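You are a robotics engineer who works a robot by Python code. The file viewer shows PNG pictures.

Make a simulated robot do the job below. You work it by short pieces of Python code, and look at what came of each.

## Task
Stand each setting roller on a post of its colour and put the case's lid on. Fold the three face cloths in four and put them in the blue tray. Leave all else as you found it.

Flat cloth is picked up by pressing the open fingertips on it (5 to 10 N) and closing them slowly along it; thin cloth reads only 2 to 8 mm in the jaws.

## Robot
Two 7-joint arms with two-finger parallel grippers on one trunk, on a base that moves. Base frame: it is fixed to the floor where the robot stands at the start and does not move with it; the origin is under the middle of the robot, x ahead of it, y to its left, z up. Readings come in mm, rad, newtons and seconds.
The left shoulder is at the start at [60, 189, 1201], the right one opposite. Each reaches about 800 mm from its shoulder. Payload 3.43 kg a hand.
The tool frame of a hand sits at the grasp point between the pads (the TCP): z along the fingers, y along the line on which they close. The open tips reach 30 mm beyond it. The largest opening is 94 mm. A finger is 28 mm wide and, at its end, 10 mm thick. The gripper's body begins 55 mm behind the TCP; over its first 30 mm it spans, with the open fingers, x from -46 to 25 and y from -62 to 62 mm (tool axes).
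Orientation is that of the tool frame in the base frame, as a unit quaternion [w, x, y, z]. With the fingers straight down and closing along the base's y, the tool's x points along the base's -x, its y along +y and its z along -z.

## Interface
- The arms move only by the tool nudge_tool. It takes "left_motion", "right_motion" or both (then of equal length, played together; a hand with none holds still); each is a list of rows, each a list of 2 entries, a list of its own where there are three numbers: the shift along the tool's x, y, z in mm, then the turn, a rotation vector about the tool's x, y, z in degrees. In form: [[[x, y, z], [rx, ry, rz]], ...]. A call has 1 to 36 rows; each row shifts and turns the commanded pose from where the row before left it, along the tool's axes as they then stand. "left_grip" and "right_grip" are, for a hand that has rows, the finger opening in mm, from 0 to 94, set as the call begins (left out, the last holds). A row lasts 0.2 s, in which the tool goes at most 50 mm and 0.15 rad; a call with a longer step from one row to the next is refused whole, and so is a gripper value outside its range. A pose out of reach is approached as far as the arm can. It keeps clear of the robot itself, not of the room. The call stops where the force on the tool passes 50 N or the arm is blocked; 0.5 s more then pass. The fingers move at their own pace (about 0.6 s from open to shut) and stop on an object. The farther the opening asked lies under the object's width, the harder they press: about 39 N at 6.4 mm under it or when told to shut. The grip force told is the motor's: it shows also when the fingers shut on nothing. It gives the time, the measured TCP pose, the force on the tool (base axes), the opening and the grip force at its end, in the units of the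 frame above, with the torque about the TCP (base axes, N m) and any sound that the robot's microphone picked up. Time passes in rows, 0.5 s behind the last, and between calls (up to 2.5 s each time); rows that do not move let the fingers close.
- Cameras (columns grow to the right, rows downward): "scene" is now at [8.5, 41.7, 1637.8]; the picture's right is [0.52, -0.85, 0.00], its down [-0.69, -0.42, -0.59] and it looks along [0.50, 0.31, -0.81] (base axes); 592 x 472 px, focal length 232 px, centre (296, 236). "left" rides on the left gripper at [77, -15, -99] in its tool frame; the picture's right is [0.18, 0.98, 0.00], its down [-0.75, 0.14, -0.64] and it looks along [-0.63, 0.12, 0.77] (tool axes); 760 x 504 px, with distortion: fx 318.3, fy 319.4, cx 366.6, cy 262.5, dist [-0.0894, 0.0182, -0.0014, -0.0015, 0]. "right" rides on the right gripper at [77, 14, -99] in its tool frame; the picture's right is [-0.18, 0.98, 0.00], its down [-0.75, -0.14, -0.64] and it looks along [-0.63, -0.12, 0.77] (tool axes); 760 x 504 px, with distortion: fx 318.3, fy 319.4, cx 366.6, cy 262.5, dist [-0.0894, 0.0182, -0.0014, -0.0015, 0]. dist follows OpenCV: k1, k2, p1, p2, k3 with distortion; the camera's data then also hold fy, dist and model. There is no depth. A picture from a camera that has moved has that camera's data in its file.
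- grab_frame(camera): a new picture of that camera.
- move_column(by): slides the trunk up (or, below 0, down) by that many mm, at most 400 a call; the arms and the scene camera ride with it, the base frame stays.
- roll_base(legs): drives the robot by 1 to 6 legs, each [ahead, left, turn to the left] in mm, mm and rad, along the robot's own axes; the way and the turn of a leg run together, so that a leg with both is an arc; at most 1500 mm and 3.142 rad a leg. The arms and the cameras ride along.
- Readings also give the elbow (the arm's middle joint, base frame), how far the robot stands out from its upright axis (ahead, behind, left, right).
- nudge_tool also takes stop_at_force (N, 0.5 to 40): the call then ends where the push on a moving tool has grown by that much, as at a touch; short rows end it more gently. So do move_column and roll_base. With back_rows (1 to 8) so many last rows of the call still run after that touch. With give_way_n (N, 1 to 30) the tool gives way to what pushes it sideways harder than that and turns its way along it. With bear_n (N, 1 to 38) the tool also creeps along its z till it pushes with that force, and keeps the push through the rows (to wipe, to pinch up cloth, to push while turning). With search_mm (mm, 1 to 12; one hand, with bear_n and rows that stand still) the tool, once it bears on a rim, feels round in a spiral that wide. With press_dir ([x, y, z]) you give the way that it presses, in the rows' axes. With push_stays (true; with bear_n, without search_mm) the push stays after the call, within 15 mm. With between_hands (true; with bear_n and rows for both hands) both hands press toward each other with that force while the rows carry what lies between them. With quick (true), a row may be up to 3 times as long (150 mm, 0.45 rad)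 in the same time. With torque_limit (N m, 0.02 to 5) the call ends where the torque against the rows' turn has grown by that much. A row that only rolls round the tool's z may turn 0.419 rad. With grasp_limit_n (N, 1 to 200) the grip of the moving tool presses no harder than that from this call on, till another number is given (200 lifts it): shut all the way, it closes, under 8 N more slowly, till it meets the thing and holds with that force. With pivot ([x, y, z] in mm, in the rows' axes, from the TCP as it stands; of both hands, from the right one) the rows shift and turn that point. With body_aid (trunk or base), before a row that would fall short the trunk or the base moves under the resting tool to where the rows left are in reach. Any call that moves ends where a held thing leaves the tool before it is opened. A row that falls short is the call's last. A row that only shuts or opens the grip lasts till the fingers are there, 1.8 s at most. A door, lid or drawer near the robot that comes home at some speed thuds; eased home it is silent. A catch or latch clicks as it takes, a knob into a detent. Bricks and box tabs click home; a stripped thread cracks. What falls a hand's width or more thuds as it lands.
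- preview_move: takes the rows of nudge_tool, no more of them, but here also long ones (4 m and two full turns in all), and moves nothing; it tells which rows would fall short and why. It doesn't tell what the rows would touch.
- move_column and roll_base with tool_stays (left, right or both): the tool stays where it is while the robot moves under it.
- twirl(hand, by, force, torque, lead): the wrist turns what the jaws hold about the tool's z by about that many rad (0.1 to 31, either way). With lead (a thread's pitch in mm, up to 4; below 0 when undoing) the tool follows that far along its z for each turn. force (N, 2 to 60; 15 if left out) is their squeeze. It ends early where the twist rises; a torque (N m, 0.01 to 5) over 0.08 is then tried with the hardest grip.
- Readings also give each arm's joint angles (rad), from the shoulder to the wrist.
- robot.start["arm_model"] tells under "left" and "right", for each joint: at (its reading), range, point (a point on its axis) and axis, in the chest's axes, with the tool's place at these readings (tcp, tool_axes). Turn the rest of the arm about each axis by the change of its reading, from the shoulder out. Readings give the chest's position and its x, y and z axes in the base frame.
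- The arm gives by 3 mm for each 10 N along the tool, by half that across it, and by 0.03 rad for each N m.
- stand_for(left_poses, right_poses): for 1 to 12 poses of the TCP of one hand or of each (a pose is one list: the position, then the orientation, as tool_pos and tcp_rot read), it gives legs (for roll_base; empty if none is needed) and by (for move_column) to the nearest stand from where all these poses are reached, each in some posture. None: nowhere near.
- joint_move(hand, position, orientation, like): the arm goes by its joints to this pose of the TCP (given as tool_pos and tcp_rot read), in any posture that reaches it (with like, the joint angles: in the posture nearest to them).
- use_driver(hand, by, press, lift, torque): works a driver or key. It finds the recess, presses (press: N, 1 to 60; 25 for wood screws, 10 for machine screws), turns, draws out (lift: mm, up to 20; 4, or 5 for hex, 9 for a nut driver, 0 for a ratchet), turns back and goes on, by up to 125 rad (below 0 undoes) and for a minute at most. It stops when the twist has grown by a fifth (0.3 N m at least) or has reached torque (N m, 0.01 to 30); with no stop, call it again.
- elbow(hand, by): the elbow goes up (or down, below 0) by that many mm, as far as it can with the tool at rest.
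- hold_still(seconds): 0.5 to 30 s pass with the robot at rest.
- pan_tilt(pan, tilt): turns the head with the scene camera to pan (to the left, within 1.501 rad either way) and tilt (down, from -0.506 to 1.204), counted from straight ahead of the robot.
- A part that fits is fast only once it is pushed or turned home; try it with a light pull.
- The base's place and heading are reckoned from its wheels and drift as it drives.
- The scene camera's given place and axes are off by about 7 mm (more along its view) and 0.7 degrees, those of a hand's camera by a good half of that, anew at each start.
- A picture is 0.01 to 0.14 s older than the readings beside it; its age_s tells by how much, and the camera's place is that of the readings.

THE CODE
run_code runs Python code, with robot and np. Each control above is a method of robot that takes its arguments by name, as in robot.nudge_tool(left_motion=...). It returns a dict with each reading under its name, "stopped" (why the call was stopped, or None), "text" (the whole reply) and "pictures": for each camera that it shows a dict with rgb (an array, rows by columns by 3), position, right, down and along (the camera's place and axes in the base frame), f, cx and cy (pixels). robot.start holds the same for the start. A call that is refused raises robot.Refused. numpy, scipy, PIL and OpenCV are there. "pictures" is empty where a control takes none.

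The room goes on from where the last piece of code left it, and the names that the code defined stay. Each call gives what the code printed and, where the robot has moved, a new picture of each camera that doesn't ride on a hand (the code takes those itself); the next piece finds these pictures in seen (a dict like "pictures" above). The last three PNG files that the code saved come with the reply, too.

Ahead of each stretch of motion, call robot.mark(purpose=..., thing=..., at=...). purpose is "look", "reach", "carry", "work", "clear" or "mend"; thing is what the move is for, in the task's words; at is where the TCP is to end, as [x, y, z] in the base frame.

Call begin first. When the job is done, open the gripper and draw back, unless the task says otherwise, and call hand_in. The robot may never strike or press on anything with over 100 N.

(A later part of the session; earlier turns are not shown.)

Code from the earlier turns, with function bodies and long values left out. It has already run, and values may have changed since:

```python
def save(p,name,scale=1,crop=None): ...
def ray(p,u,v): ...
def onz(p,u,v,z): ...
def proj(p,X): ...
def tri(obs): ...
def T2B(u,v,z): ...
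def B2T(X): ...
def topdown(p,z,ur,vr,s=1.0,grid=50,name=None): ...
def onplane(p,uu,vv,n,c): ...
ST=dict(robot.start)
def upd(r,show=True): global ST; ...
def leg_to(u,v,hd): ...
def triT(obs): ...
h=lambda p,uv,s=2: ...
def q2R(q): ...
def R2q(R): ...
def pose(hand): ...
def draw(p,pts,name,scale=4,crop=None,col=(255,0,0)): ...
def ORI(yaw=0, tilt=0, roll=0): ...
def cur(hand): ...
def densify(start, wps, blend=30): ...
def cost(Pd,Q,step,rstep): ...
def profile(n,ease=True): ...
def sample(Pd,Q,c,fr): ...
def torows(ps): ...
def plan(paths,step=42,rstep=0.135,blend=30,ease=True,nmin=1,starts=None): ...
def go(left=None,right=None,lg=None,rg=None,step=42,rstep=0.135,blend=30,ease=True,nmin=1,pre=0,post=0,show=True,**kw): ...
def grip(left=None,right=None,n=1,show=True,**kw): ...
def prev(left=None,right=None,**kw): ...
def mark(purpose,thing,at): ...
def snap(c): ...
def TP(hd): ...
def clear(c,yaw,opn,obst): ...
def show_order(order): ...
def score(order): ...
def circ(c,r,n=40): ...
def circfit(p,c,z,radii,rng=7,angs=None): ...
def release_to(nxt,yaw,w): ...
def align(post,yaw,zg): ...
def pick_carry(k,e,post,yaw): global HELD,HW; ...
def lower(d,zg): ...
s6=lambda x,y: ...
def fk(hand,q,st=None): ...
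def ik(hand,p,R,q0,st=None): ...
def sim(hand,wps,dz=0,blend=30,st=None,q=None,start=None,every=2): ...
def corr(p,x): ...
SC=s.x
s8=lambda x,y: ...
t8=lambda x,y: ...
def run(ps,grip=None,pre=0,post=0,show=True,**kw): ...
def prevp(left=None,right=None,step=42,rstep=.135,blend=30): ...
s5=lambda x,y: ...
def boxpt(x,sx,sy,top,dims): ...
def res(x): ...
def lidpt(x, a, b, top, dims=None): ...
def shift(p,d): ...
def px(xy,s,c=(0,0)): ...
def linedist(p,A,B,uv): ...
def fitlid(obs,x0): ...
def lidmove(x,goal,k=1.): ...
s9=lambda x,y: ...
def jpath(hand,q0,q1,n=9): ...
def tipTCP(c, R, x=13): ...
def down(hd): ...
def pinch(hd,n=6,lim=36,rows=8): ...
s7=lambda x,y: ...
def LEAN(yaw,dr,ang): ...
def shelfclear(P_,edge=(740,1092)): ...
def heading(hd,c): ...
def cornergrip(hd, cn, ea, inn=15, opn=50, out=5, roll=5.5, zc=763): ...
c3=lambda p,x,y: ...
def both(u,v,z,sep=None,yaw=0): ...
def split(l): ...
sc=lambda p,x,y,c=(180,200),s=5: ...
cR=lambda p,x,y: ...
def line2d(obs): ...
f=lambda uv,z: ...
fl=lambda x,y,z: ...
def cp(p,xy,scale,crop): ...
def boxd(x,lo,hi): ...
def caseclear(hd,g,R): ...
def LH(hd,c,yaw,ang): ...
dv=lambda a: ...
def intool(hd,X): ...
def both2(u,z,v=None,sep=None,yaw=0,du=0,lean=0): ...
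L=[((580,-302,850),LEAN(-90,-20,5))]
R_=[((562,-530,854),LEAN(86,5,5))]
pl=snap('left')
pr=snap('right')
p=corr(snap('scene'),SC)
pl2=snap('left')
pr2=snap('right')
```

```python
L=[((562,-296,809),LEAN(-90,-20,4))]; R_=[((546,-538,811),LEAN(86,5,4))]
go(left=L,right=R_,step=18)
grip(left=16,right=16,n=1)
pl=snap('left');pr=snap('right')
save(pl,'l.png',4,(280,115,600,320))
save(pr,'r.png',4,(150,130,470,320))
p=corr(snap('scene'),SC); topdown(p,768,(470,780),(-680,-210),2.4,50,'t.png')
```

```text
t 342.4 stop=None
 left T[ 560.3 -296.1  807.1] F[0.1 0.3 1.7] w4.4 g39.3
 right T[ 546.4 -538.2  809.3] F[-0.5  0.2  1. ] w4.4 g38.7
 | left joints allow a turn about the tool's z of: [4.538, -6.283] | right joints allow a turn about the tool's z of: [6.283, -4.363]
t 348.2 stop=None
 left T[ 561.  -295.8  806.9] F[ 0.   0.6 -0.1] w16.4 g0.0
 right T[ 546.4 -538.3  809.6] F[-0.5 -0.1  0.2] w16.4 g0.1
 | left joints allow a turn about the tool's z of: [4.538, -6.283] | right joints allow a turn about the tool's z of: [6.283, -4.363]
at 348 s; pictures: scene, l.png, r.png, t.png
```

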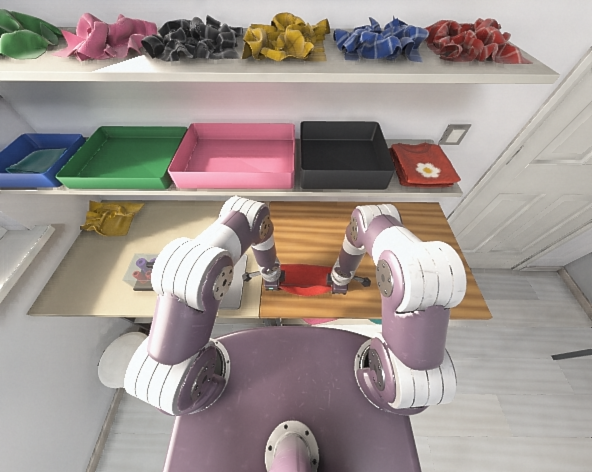

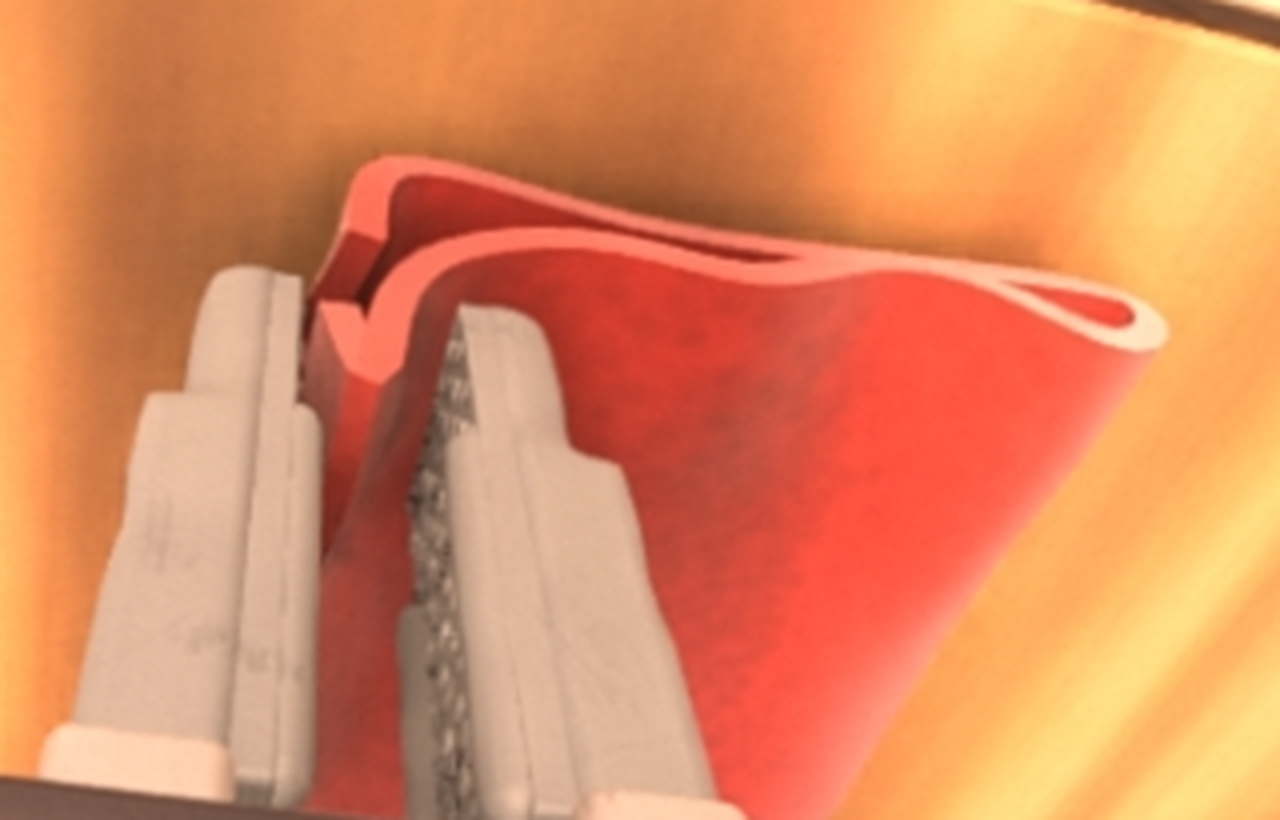

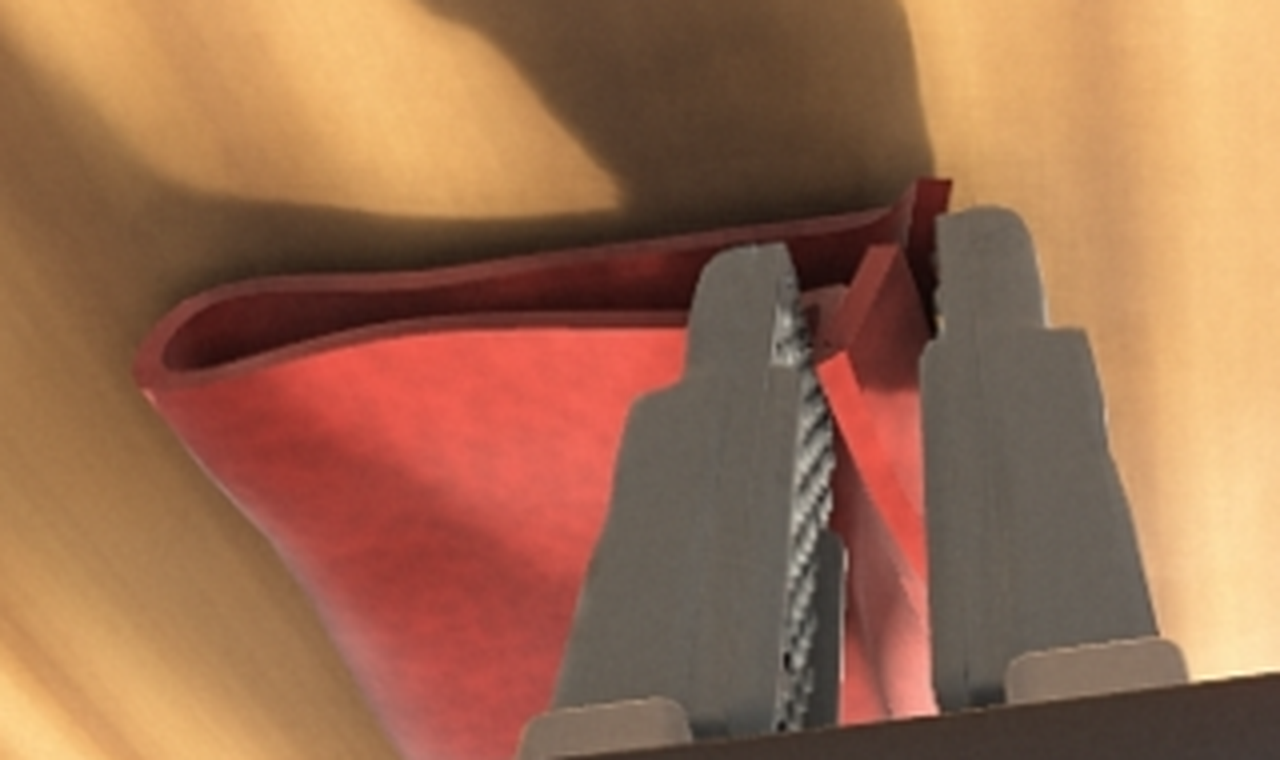

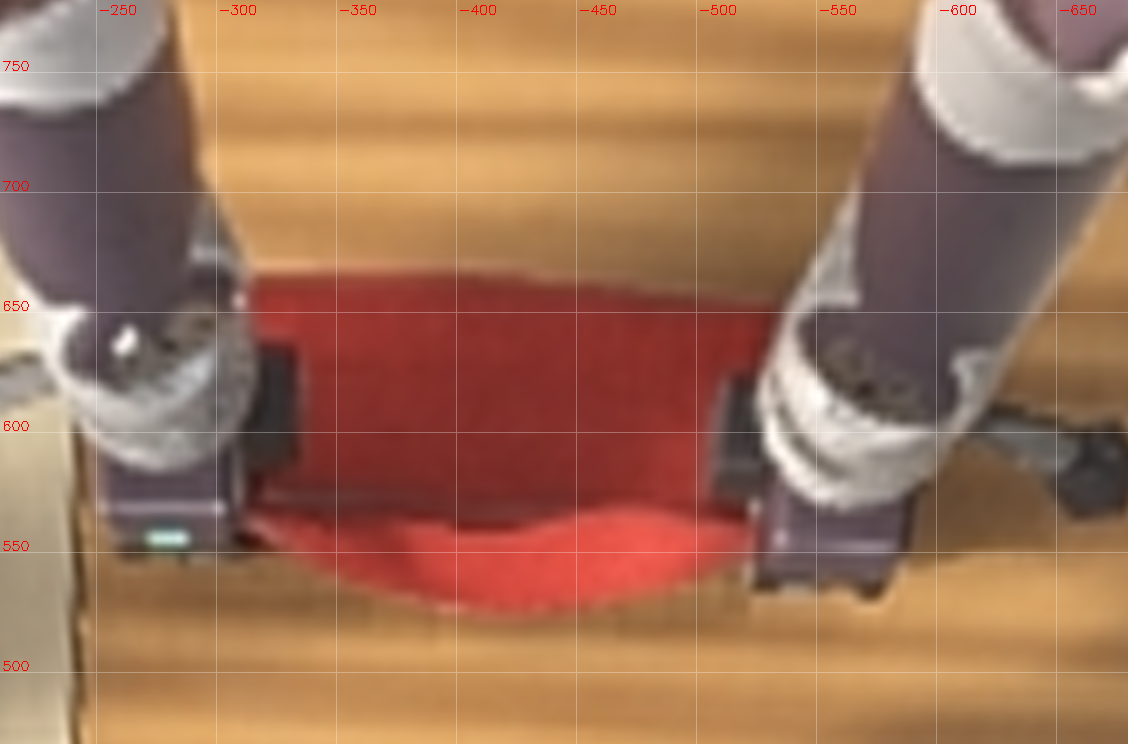

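```python
Rl=LEAN(-90,-20,7);Rr=LEAN(86,5,7)
L=[((532,-296,811),Rl)]; R_=[((513,-538,813),Rr)]
go(left=L,right=R_,lg=38,rg=48,step=10)
pl=snap('left');pr=snap('right')
save(pl,'l.png',3,(240,90,660,340))
save(pr,'r.png',3,(80,90,500,340))
p=corr(snap('scene'),SC); topdown(p,768,(450,760),(-680,-210),2.4,50,'t.png')
```

```text
t 349.7 stop=None
 left T[ 531.2 -295.4  809.1] F[ 0.   0.4 -0.1] w38.4 g0.0
 right T[ 513.9 -538.6  811.2] F[-0.8  0.   0.5] w48.4 g0.1
 | left joints allow a turn about the tool's z of: [4.538, -6.283] | right joints allow a turn about the tool's z of: [6.283, -4.363]
at 350 s; pictures: scene, l.png, r.png, t.png
```

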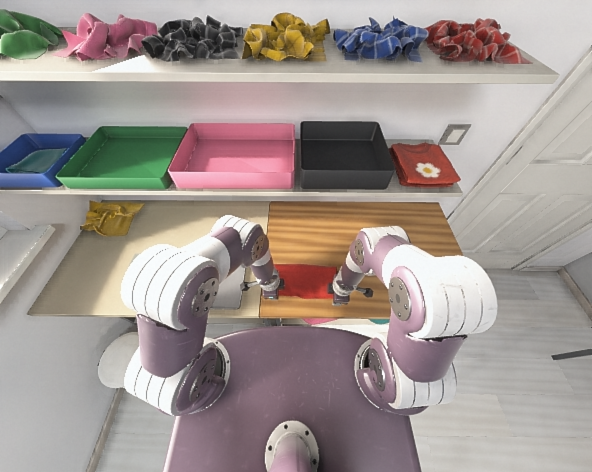

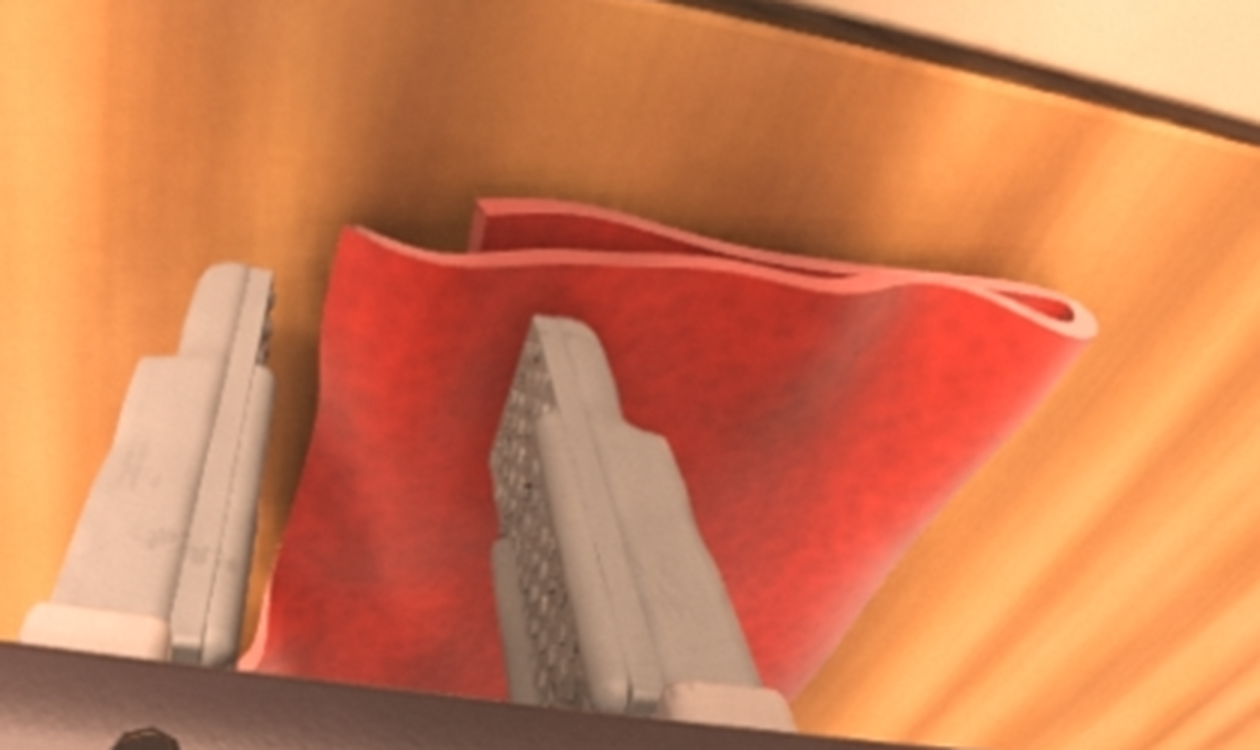

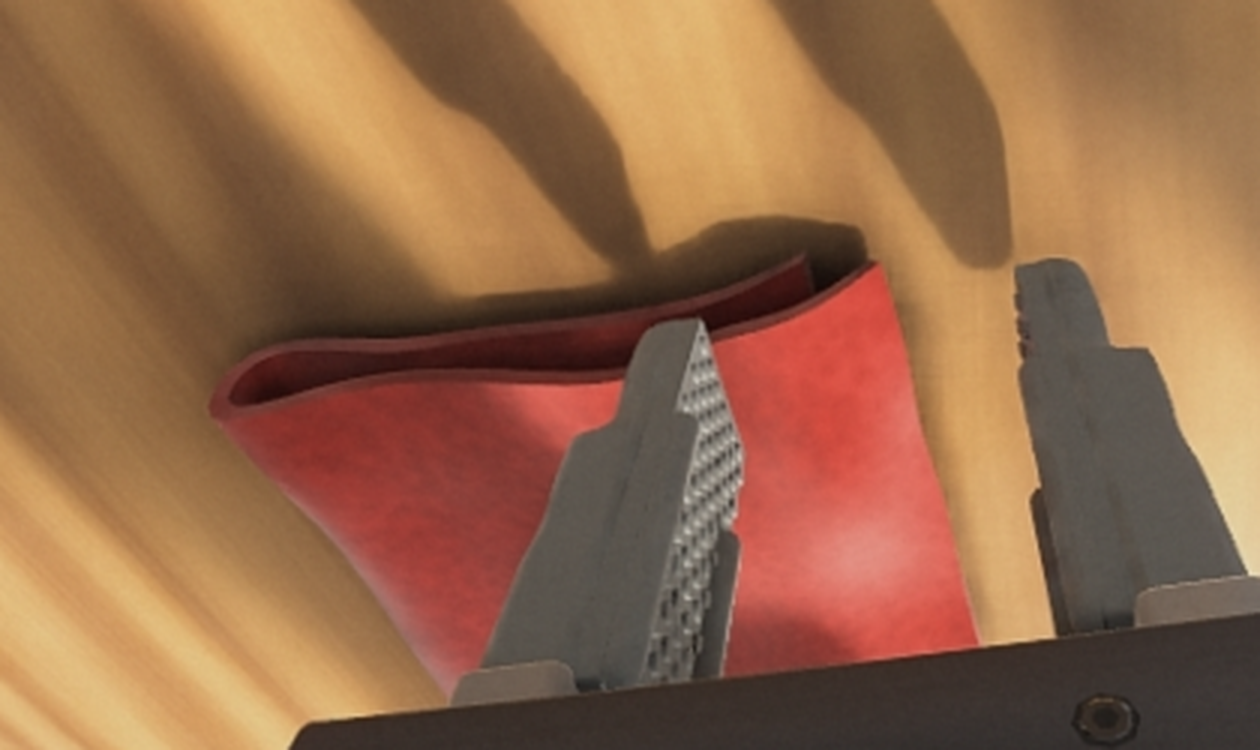

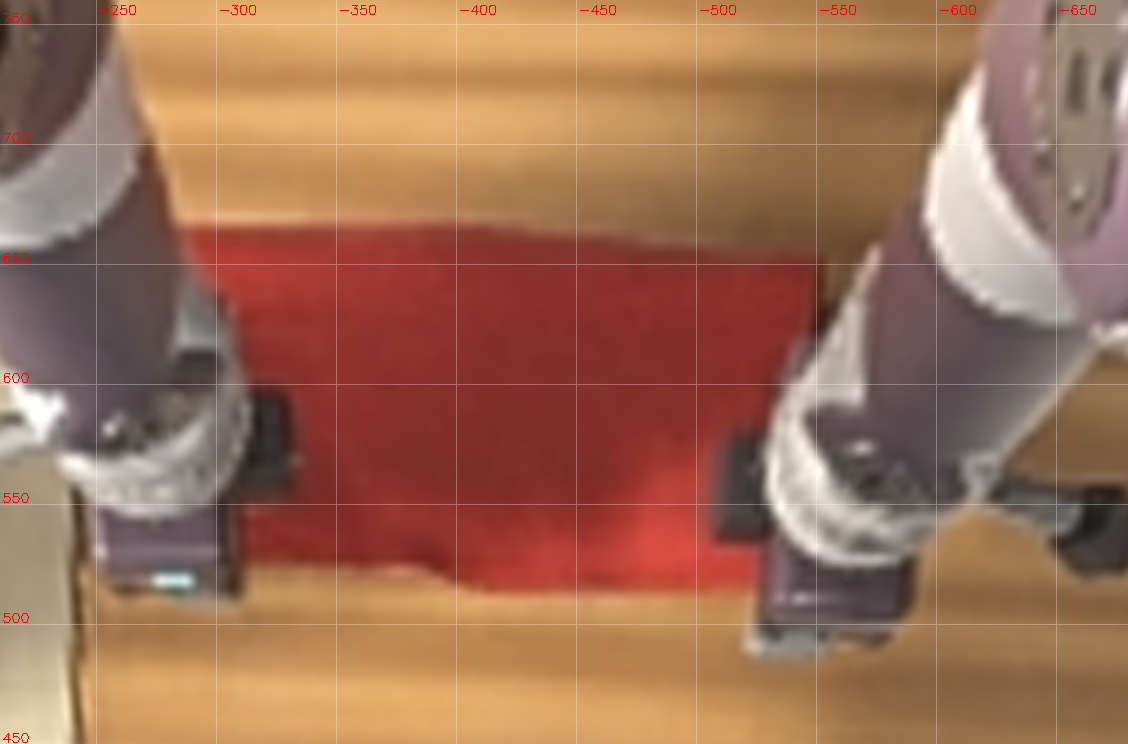

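```python
CL=(240,90);CR=(80,90)
for n,pp,xy,C_,z in (('L top',pl,(350,228),CL,764),('L low',pl,(482,200),CL,764),('L fold',pl,(1095,330),CL,767),('R top',pr,(878,263),CR,765),('R low',pr,(805,255),CR,764),('R lowmid',pr,(560,312),CR,764),('R topmid',pr,(560,378),CR,771),('R fold',pr,(212,410),CR,768)):
    print(n,B2T(onz(*cp(pp,xy,3,C_),z)))
```

```text
L top [ 529.  -281.7  764. ]
L low [ 548.7 -274.2  764. ]
L fold [ 673.  -278.9  767. ]
R top [ 513.3 -548.3  765. ]
R low [ 525.1 -551.6  764. ]
R lowmid [ 572.2 -550.3  764. ]
R topmid [ 574.1 -541.1  771. ]
R fold [ 655.6 -547.3  768. ]
at 350 s; pictures: none, as the robot has not moved
```

```python
c=(586,-527,764); Rr=LEAN(0,90,9); gr=tipTCP(c,Rr,0); print(gr)
R_=[((522,-538,848),LEAN(75,20,5)),(tuple(gr+[-8,0,55]),LEAN(8,90,8)),(tuple(gr+[0,0,18]),Rr)]
L=[((531,-285,850),LEAN(-80,-20,5)),((530,-160,925),ORI(0))]
sim('right',R_,every=2,blend=15)
if prevp(left=L,right=R_):
    mark('reach','red face cloth',tuple(gr))
    go(left=L,right=R_,lg=70,rg=58,blend=15,rstep=.145)
    pr=snap('right'); save(pr,'r.png',1.3)
    topdown(pr,768,(490,690),(-600,-400),4,20,'t.png')
    p=corr(snap('scene'),SC); topdown(p,768,(450,760),(-680,-210),2.4,50,'t2.png')
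```

```text
[ 586.  -531.7  793.6]
[ 513. -538.  813.] err 0 q [ -10   40  161  101 -100    0  -41] elb [ 420.8 -546.5 1280.6] wr [ 488.1 -540.2 1016.5] shelf 209
[ 520.4 -537.9  839. ] err 0 q [ -8  45 132 129 -92  -2 -31] elb [ 447.9 -547.4 1310.3] wr [ 502.6 -543.1 1043.2] shelf 186
[ 533.1 -536.7  847.9] err 0 q [ -7  63  98 151 -86  -5 -13] elb [ 481.2 -548.4 1321.9] wr [ 521.9 -545.7 1052.3] shelf 158
[ 546.7 -535.2  848.3] err 0 q [ -5  85  60 172 -86  -8  11] elb [ 511.5 -550.3 1323.9] wr [ 540.4 -548.7 1052.7] shelf 132
[ 558.9 -533.8  848.4] err 0 q [  -4  108   19  192 -102  -11   51] elb [ 532.3 -553.8 1324.1] wr [ 556.2 -552.7 1052.5] shelf 113
[ 574.3 -532.2  845.5] err 0 q [  -2  125  -12  201 -149  -12  123] elb [ 540.  -558.  1319.5] wr [ 573.5 -557.2 1048.9] shelf 102
[ 583.1 -531.7  825.2] err 0 q [  -1  134  -16  195 -164  -15  159] elb [ 545.5 -562.8 1298. ] wr [ 583.1 -562.5 1027.9] shelf 94
[ 586.  -531.7  811.6] err 0 q [  -1  139  -17  191 -165  -16  165] elb [ 548.1 -564.  1284.1] wr [ 586.  -563.8 1014.1] shelf 91
13 rows: every row is in reach
t 353.1 stop=None
 left T[ 528.2 -158.8  922.5] F[-0.2  0.3 -0.4] w70.4 g0.1
 right T[ 586.4 -531.6  809.5] F[-0.2  0.1  0.3] w58.4 g0.1
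 | left joints allow a turn about the tool's z of: [5.76, -5.934] | right joints allow a turn about the tool's z of: [1.222, -4.712]
at 353 s; pictures: scene, r.png, t.png, t2.png
```

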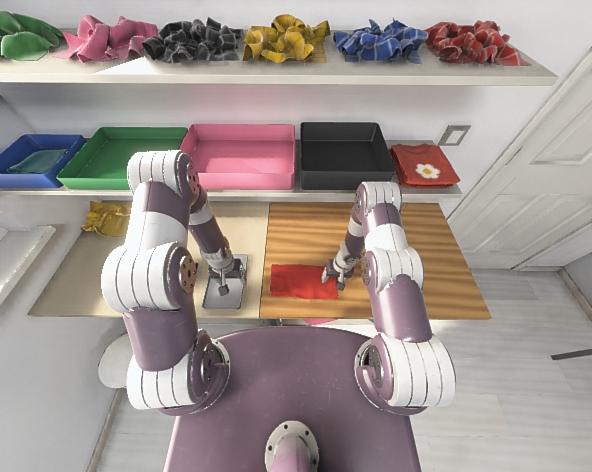

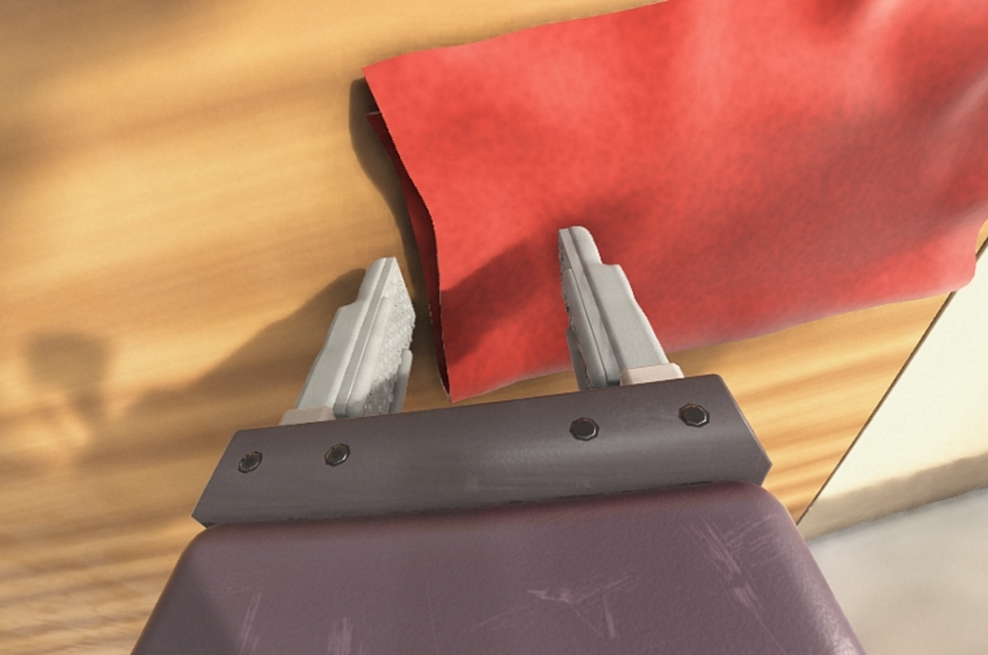

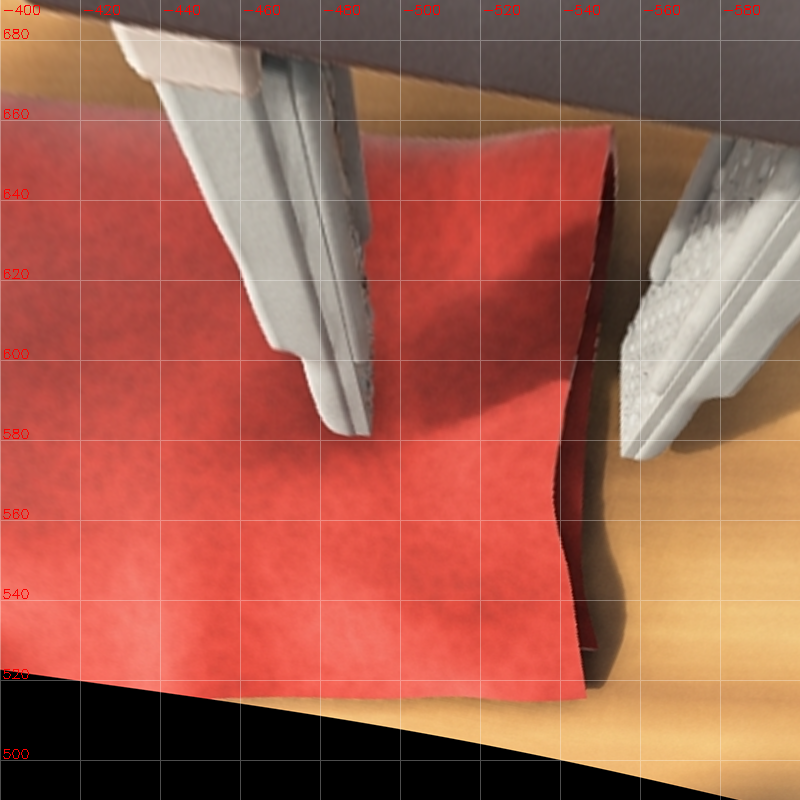

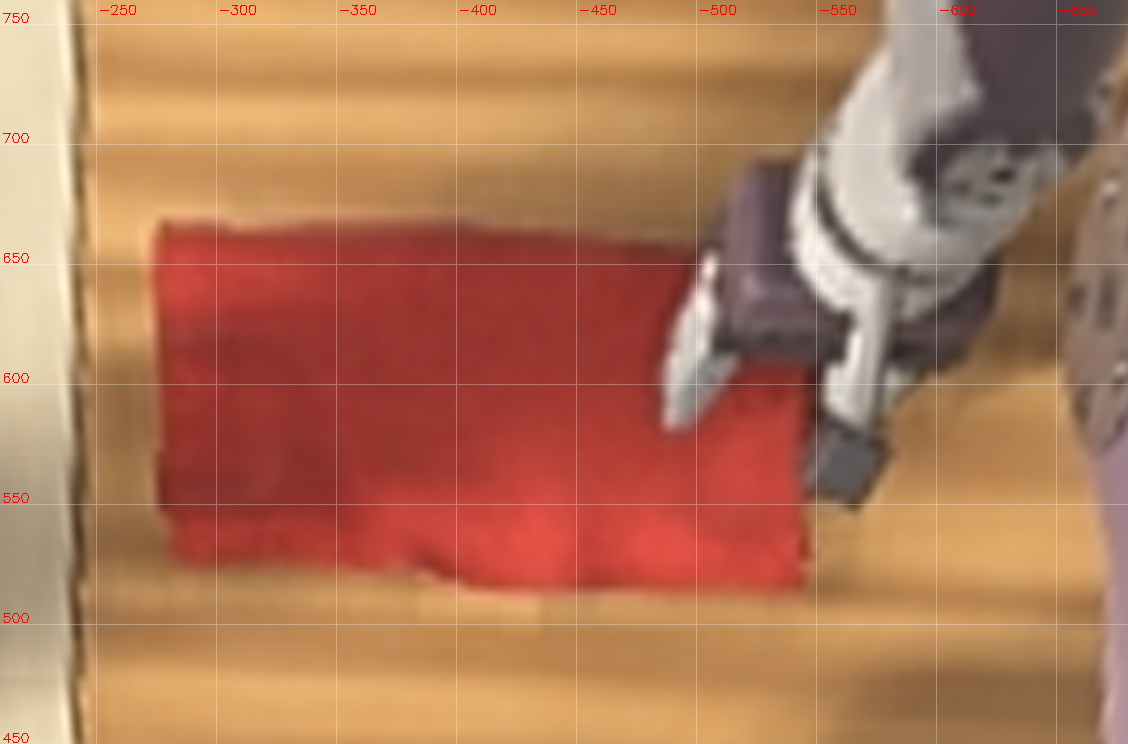

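```python
print(ST['right_joint angles'],ST['left_joint angles'])
def arc2(s,e,yaw0=0,yaw1=0,top=897):
    s=np.array(s,float);e=np.array(e,float)
    f=lambda a,z:(s[0]+(e[0]-s[0])*a,s[1]+(e[1]-s[1])*a,z)
    return [(f(.08,840),LEAN(yaw0,90,7)),(f(.26,880),LEAN(yaw0,90,3)),(f(.5,top),LEAN((yaw0+yaw1)/2,-90,4)),(f(.76,878),LEAN(yaw1,-90,11)),(f(.94,842),LEAN(yaw1,-90,16)),(f(1,820),LEAN(yaw1,-90,18))]
W=arc2(gr,(602,-303,820))
sim('right',W,every=1,blend=20);prevp(right=W,step=24)
```

```text
[-0.005, 1.415, -0.195, 1.915, -1.616, -0.154, 1.616] [0.094, 0.693, 0.417, 2.032, -0.093, -0.002, 0.003]
[ 586.  -531.7  811.6] err 0 q [   0  141  -20  192 -162  -16  162] elb [ 549.4 -563.8 1284.3] wr [ 586.  -563.8 1014.1] shelf 90
[ 586.8 -520.5  828.8] err 0 q [  -5  136  -20  196 -169  -14  173] elb [ 546.1 -550.  1301.5] wr [ 586.7 -548.1 1031.9] shelf 92
[ 588.5 -496.1  856.9] err 0 q [ -14  128  -22  201 -207  -10  220] elb [ 536.9 -522.2 1328.6] wr [ 588.1 -515.2 1060.9] shelf 101
[ 590.5 -467.2  880.1] err 4 q [ -24  121  -22  203 -274  -11  297] elb [ 524.5 -492.8 1349. ] wr [ 588.6 -477.3 1084.5] shelf 104
[ 593.  -432.1  892.3] err 30 q [ -33  119  -22  206 -265   -7  297] elb [ 514.2 -468.3 1357.2] wr [ 576.1 -447.4 1092.5] shelf 116
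[ 595.5 -395.5  890. ] err 57 q [ -42  121  -22  205 -256   -2  297] elb [ 506.1 -441.2 1351.4] wr [ 561.8 -416.2 1085.6] shelf 130
[ 598.  -360.6  877.2] err 0 q [-59 133 -26 171 -34  48  89] elb [ 491.3 -392.9 1319.8] wr [ 597.6 -322.9 1078.6] shelf 95
[ 600.  -331.1  854.6] err 0 q [-66 146 -28 153 -34  62  95] elb [ 484.  -369.8 1283.4] wr [ 600.  -280.7 1053.3] shelf 97
[ 601.4 -311.1  832.5] err 0 q [-71 158 -30 135 -34  73  98] elb [ 477.4 -356.5 1248. ] wr [ 601.4 -252.  1028.8] shelf 104
[ 602. -303.  820.] err 0 q [-72 164 -30 125 -34  79  98] elb [ 473.6 -352.  1227.7] wr [ 602.  -239.7 1015. ] shelf 110
14 rows: right hand would fall short: row 5, 6, 7, 8, 9, 10, 11, 12, 13, 14 (row 5: joint 7 at its end (1 is at the shoulder); short by 13.0 mm and 0.017 rad; another posture of the arm reaches the last pose; with body_aid the robot looks for a place from which the rows are in reach)
at 353 s; pictures: scene
```

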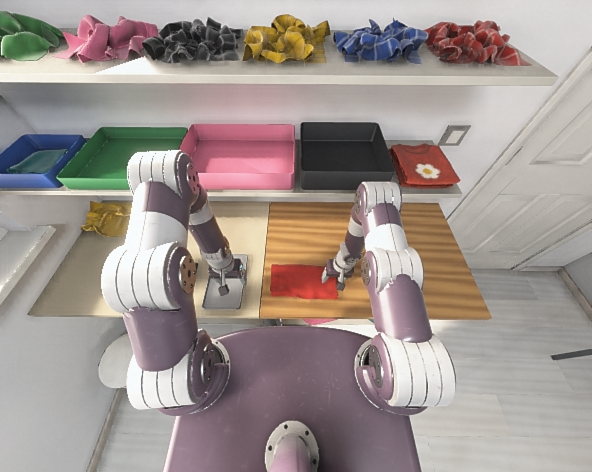

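```python
def L2(yaw,fw,lf):
    a=np.hypot(fw,lf); return LEAN(yaw,np.degrees(np.arctan2(lf,fw)),a)
def arc3(s,e,fw,lf,top=897,yaw=(0,0)):
    s=np.array(s,float);e=np.array(e,float)
    A=(.08,.26,.5,.76,.94,1);Zs=(840,880,top,878,842,820)
    return [((s[0]+(e[0]-s[0])*a,s[1]+(e[1]-s[1])*a,z),L2(yaw[0]+(yaw[1]-yaw[0])*a,f,l)) for a,z,f,l in zip(A,Zs,fw,lf)]
for fw,lf in (((2,4,4,0,0,0),(2,-3,-7,-12,-16,-18)),((3,6,4,0,0,0),(4,-1,-6,-12,-16,-18)),((1,1,0,0,0,0),(-1,-5,-8,-12,-16,-18)),((4,9,8,3,0,0),(7,3,-4,-11,-16,-18))):
    W=[(tuple(gr+[0,0,4]),Rr)]+arc3(gr,(602,-303,820),fw,lf)
    print(fw,lf);prevp(right=W,step=24,blend=15)
W=arc3(gr,(602,-303,820),(2,4,4,0,0,0),(2,-3,-7,-12,-16,-18));sim('right',W,every=1,blend=20)
```

```text
(2, 4, 4, 0, 0, 0) (2, -3, -7, -12, -16, -18)
14 rows: every row is in reach
(3, 6, 4, 0, 0, 0) (4, -1, -6, -12, -16, -18)
14 rows: every row is in reach
(1, 1, 0, 0, 0, 0) (-1, -5, -8, -12, -16, -18)
14 rows: right hand would fall short: row 3, 4, 5, 6, 7, 8, 9, 10, 11, 12, 13, 14 (row 3: the arm can't take that pose from this posture; short by 21.0 mm and 0.052 rad; another posture of the arm reaches the last pose; with body_aid the robot looks for a place from which the rows are in reach)
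(4, 9, 8, 3, 0, 0) (7, 3, -4, -11, -16, -18)
14 rows: every row is in reach
[ 586.  -531.7  811.6] err 0 q [   0  141  -20  192 -162  -16  162] elb [ 549.4 -563.8 1284.3] wr [ 586.  -563.8 1014.1] shelf 90
[ 586.7 -521.7  827. ] err 0 q [  -7  134  -17  195 -144   -9  150] elb [ 545.8 -543.7 1301.1] wr [ 583.2 -541.3 1031.1] shelf 94
[ 588.4 -497.4  855.6] err 0 q [ -19  116    2  191 -140    1  158] elb [ 531.9 -506.6 1328.8] wr [ 578.8 -497.6 1060.4] shelf 107
[ 590.4 -468.6  879.4] err 0 q [-30 116 -12 200 -98   9 127] elb [ 519.2 -475.5 1349.5] wr [ 576.7 -457.7 1083.6] shelf 116
[ 592.9 -433.3  892. ] err 0 q [-42 116 -16 197 -69  19 109] elb [ 505.5 -444.5 1356. ] wr [ 578.8 -412.4 1095.4] shelf 113
[ 595.5 -396.4  890.3] err 0 q [-52 122 -20 186 -50  33  98] elb [ 496.  -415.7 1345. ] wr [ 586.2 -365.2 1092.7] shelf 106
[ 597.9 -361.2  877.5] err 0 q [-60 132 -23 169 -38  49  94] elb [ 489.9 -390.3 1319.5] wr [ 595.3 -319.5 1078.2] shelf 97
[ 600.  -331.4  854.8] err 0 q [-66 144 -25 151 -35  63  96] elb [ 483.9 -369.3 1283.1] wr [ 600.  -279.8 1053.2] shelf 97
[ 601.4 -311.2  832.6] err 0 q [-71 156 -27 134 -34  73  98] elb [ 477.5 -356.3 1248. ] wr [ 601.4 -251.8 1028.8] shelf 104
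[ 602. -303.  820.] err 0 q [-72 163 -27 124 -34  79  98] elb [ 473.7 -351.9 1227.8] wr [ 602.  -239.7 1015. ] shelf 110
at 353 s; pictures: scene
```

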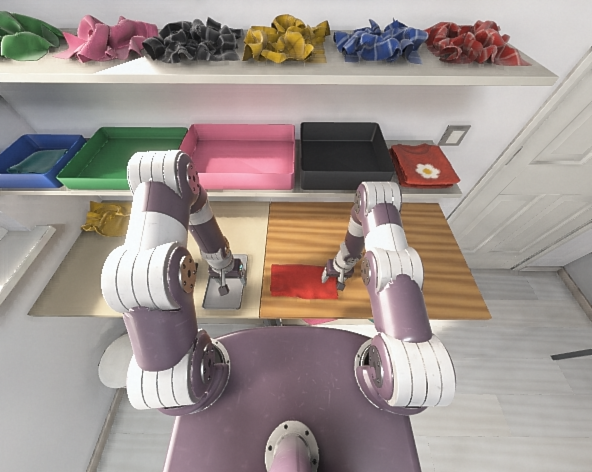

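```python
go(right=[(tuple(gr+[0,1,-5]),Rr)],step=4,stop_at_force=4,ease=False)
r=pinch('right',n=6,lim=200)
pr=snap('right'); save(pr,'r.png',3,(200,20,560,330))
W=arc3(TP('right'),(602,-303,820),(3,6,4,0,0,0),(4,-1,-6,-12,-16,-18));prevp(right=W,step=24,blend=15)
```

```text
t 354.5 stop=stopped in row 5 (right hand): the force on the tool changed by as much as was asked; the commanded pose now lies on the row's line, as far along as the tool got
 left T[ 529.3 -158.8  922.4] F[0.3 0.6 0.1] w70.4 g0.2
 right T[ 586.9 -531.3  797.9] F[-0.2  0.1  0.4] w58.4 g0.0
 | right joints allow a turn about the tool's z of: [1.396, -5.76] | stopped in row 5 (right hand): the force on the tool changed by as much as was asked; the commanded pose now lies on the row's line, as far along as the tool got
t 357.1 stop=None
 left T[ 529.  -158.7  922.5] F[0.2 0.4 0. ] w70.4 g0.0
 right T[ 586.8 -530.8  797.4] F[0.6 0.2 5.9] w10.4 g35.6
 | right joints allow a turn about the tool's z of: [1.396, -5.76]
14 rows: every row is in reach
at 357 s; pictures: scene, r.png
```

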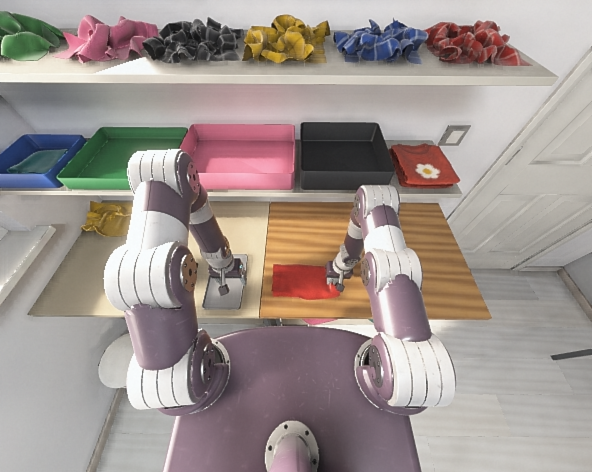

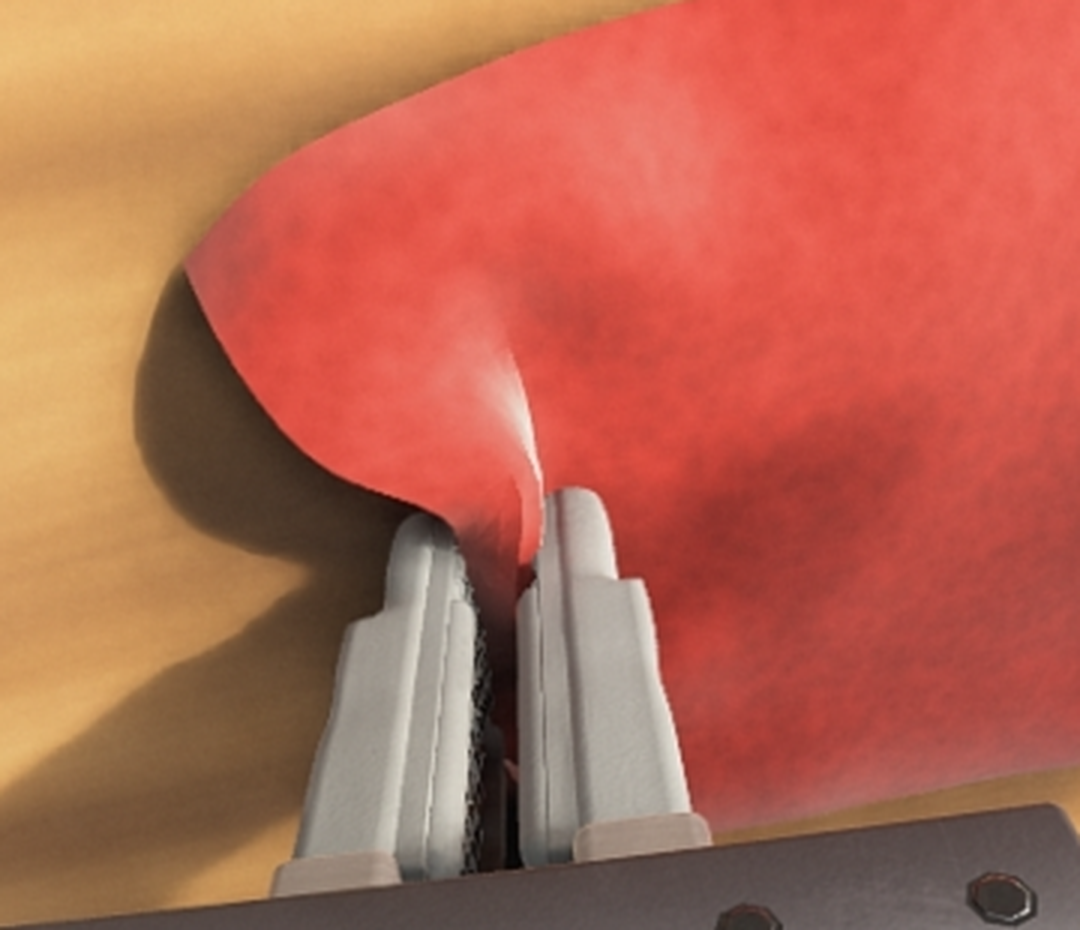

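```python
mark('work','red face cloth',(602,-303,820))
go(right=W[:4],step=24,blend=15)
print(ST['right_joint angles'])
pr=snap('right'); save(pr,'r.png',1.4)
pl=snap('left'); save(pl,'l.png',1.4)
p=corr(snap('scene'),SC); topdown(p,768,(450,760),(-600,-130),2.4,50,'t2.png')
```

```text
t 359.9 stop=None
 left T[ 529.3 -158.2  922.2] F[-0.1  0.4 -0.2] w70.4 g0.1
 right T[ 596.6 -356.8  875.3] F[-0.2 -0.5 -0.6] w8.9 g30.3
 | right joints allow a turn about the tool's z of: [2.094, -3.84]
[-0.602, 1.15, 0.101, 1.511, -0.354, 0.52, 0.915]
at 360 s; pictures: scene, r.png, l.png, t2.png
```

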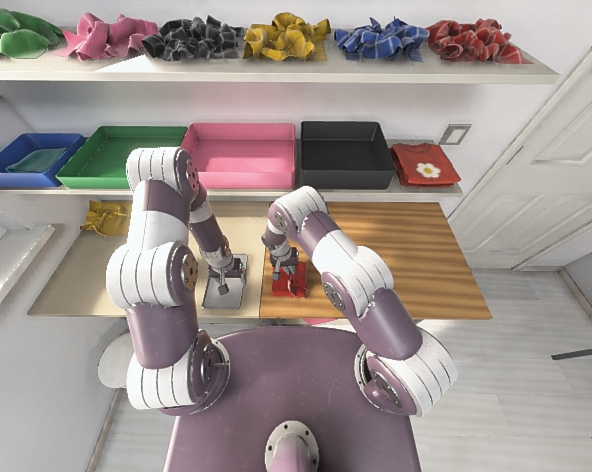

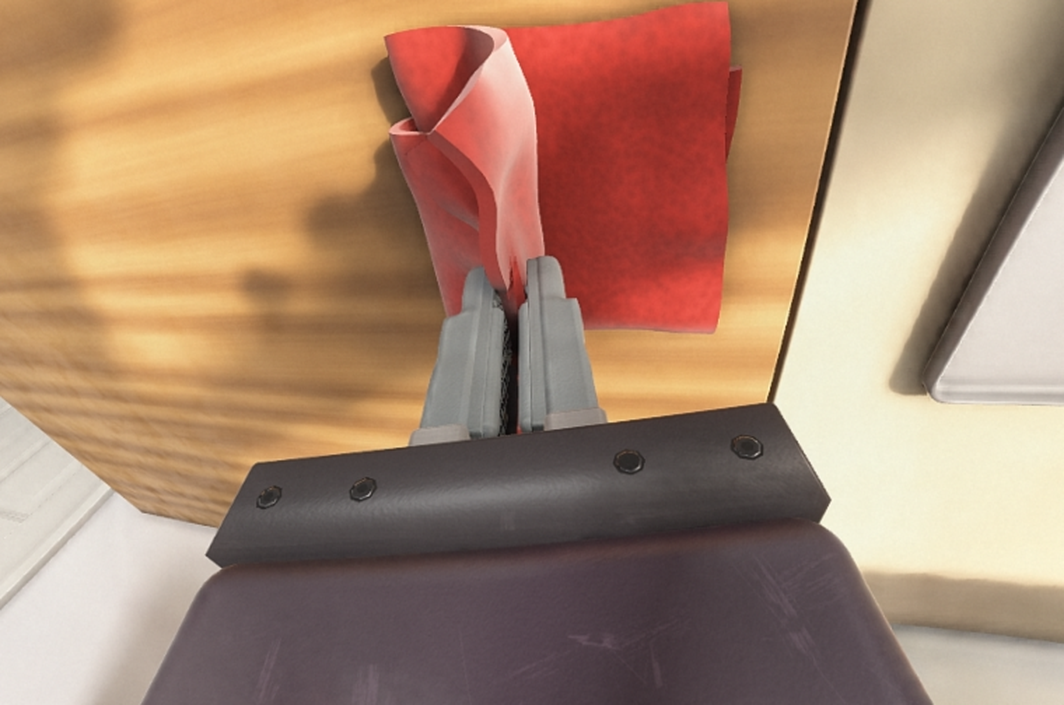

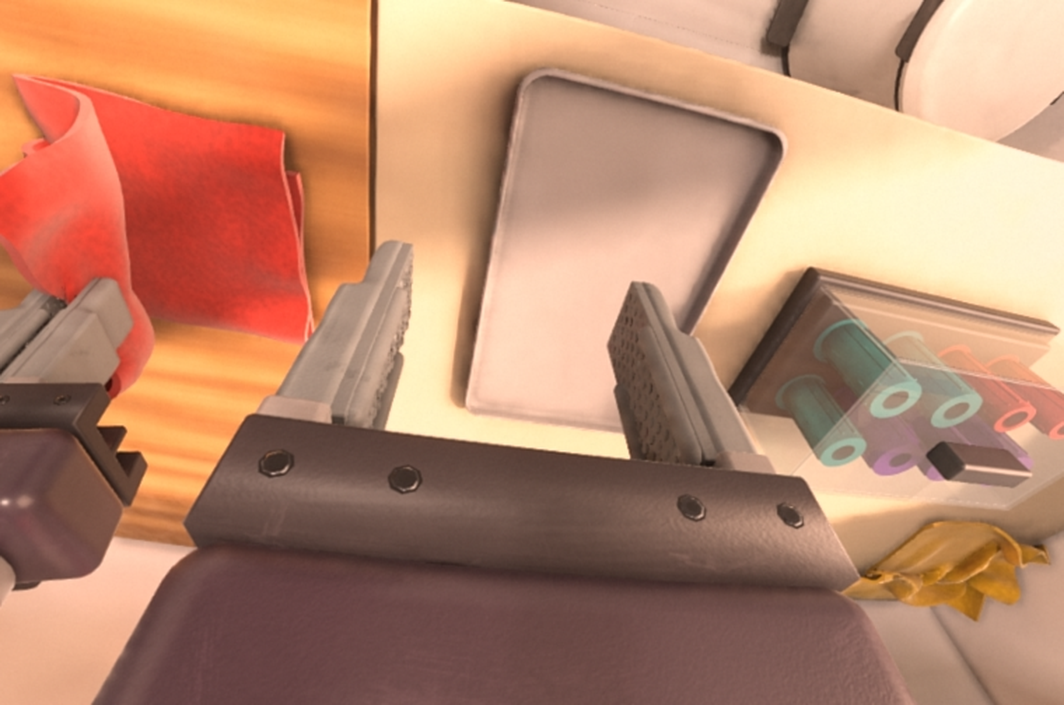

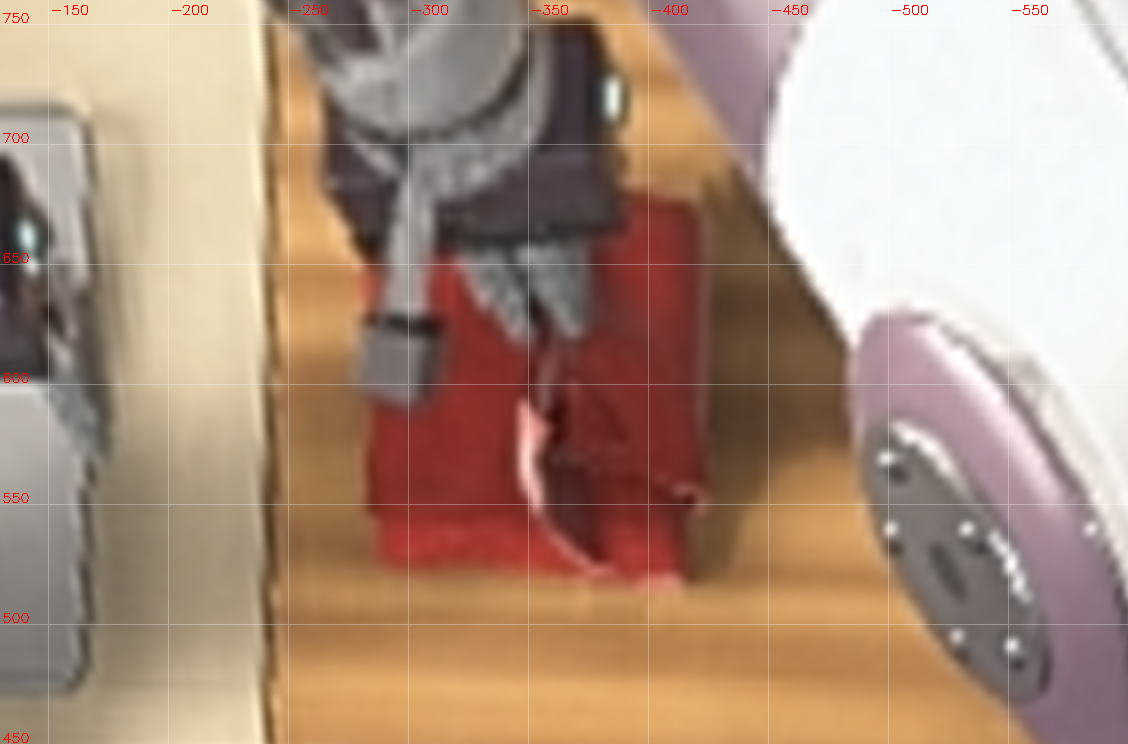

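```python
R_=[((602,-318,843),L2(0,0,-16)),((603,-306,820),L2(0,0,-18))]
L=[((515,-112,922),ORI(0))]
if prevp(left=L,right=R_,step=18):
    go(left=L,right=R_,step=18,blend=12)
pr=snap('right'); save(pr,'r.png',1.4)
p=corr(snap('scene'),SC); topdown(p,772,(450,760),(-600,-130),2.4,50,'t2.png')
```

```text
6 rows: every row is in reach
t 362.4 stop=None
 left T[ 514.6 -111.5  919.7] F[-0.2  0.5 -0.1] w70.4 g0.1
 right T[ 600.9 -306.   817.4] F[ 0.  -1.3  0.7] w8.9 g30.0
 | left joints allow a turn about the tool's z of: [5.585, -6.109] | right joints allow a turn about the tool's z of: [1.92, -3.84]
at 362 s; pictures: scene, r.png, t2.png
```

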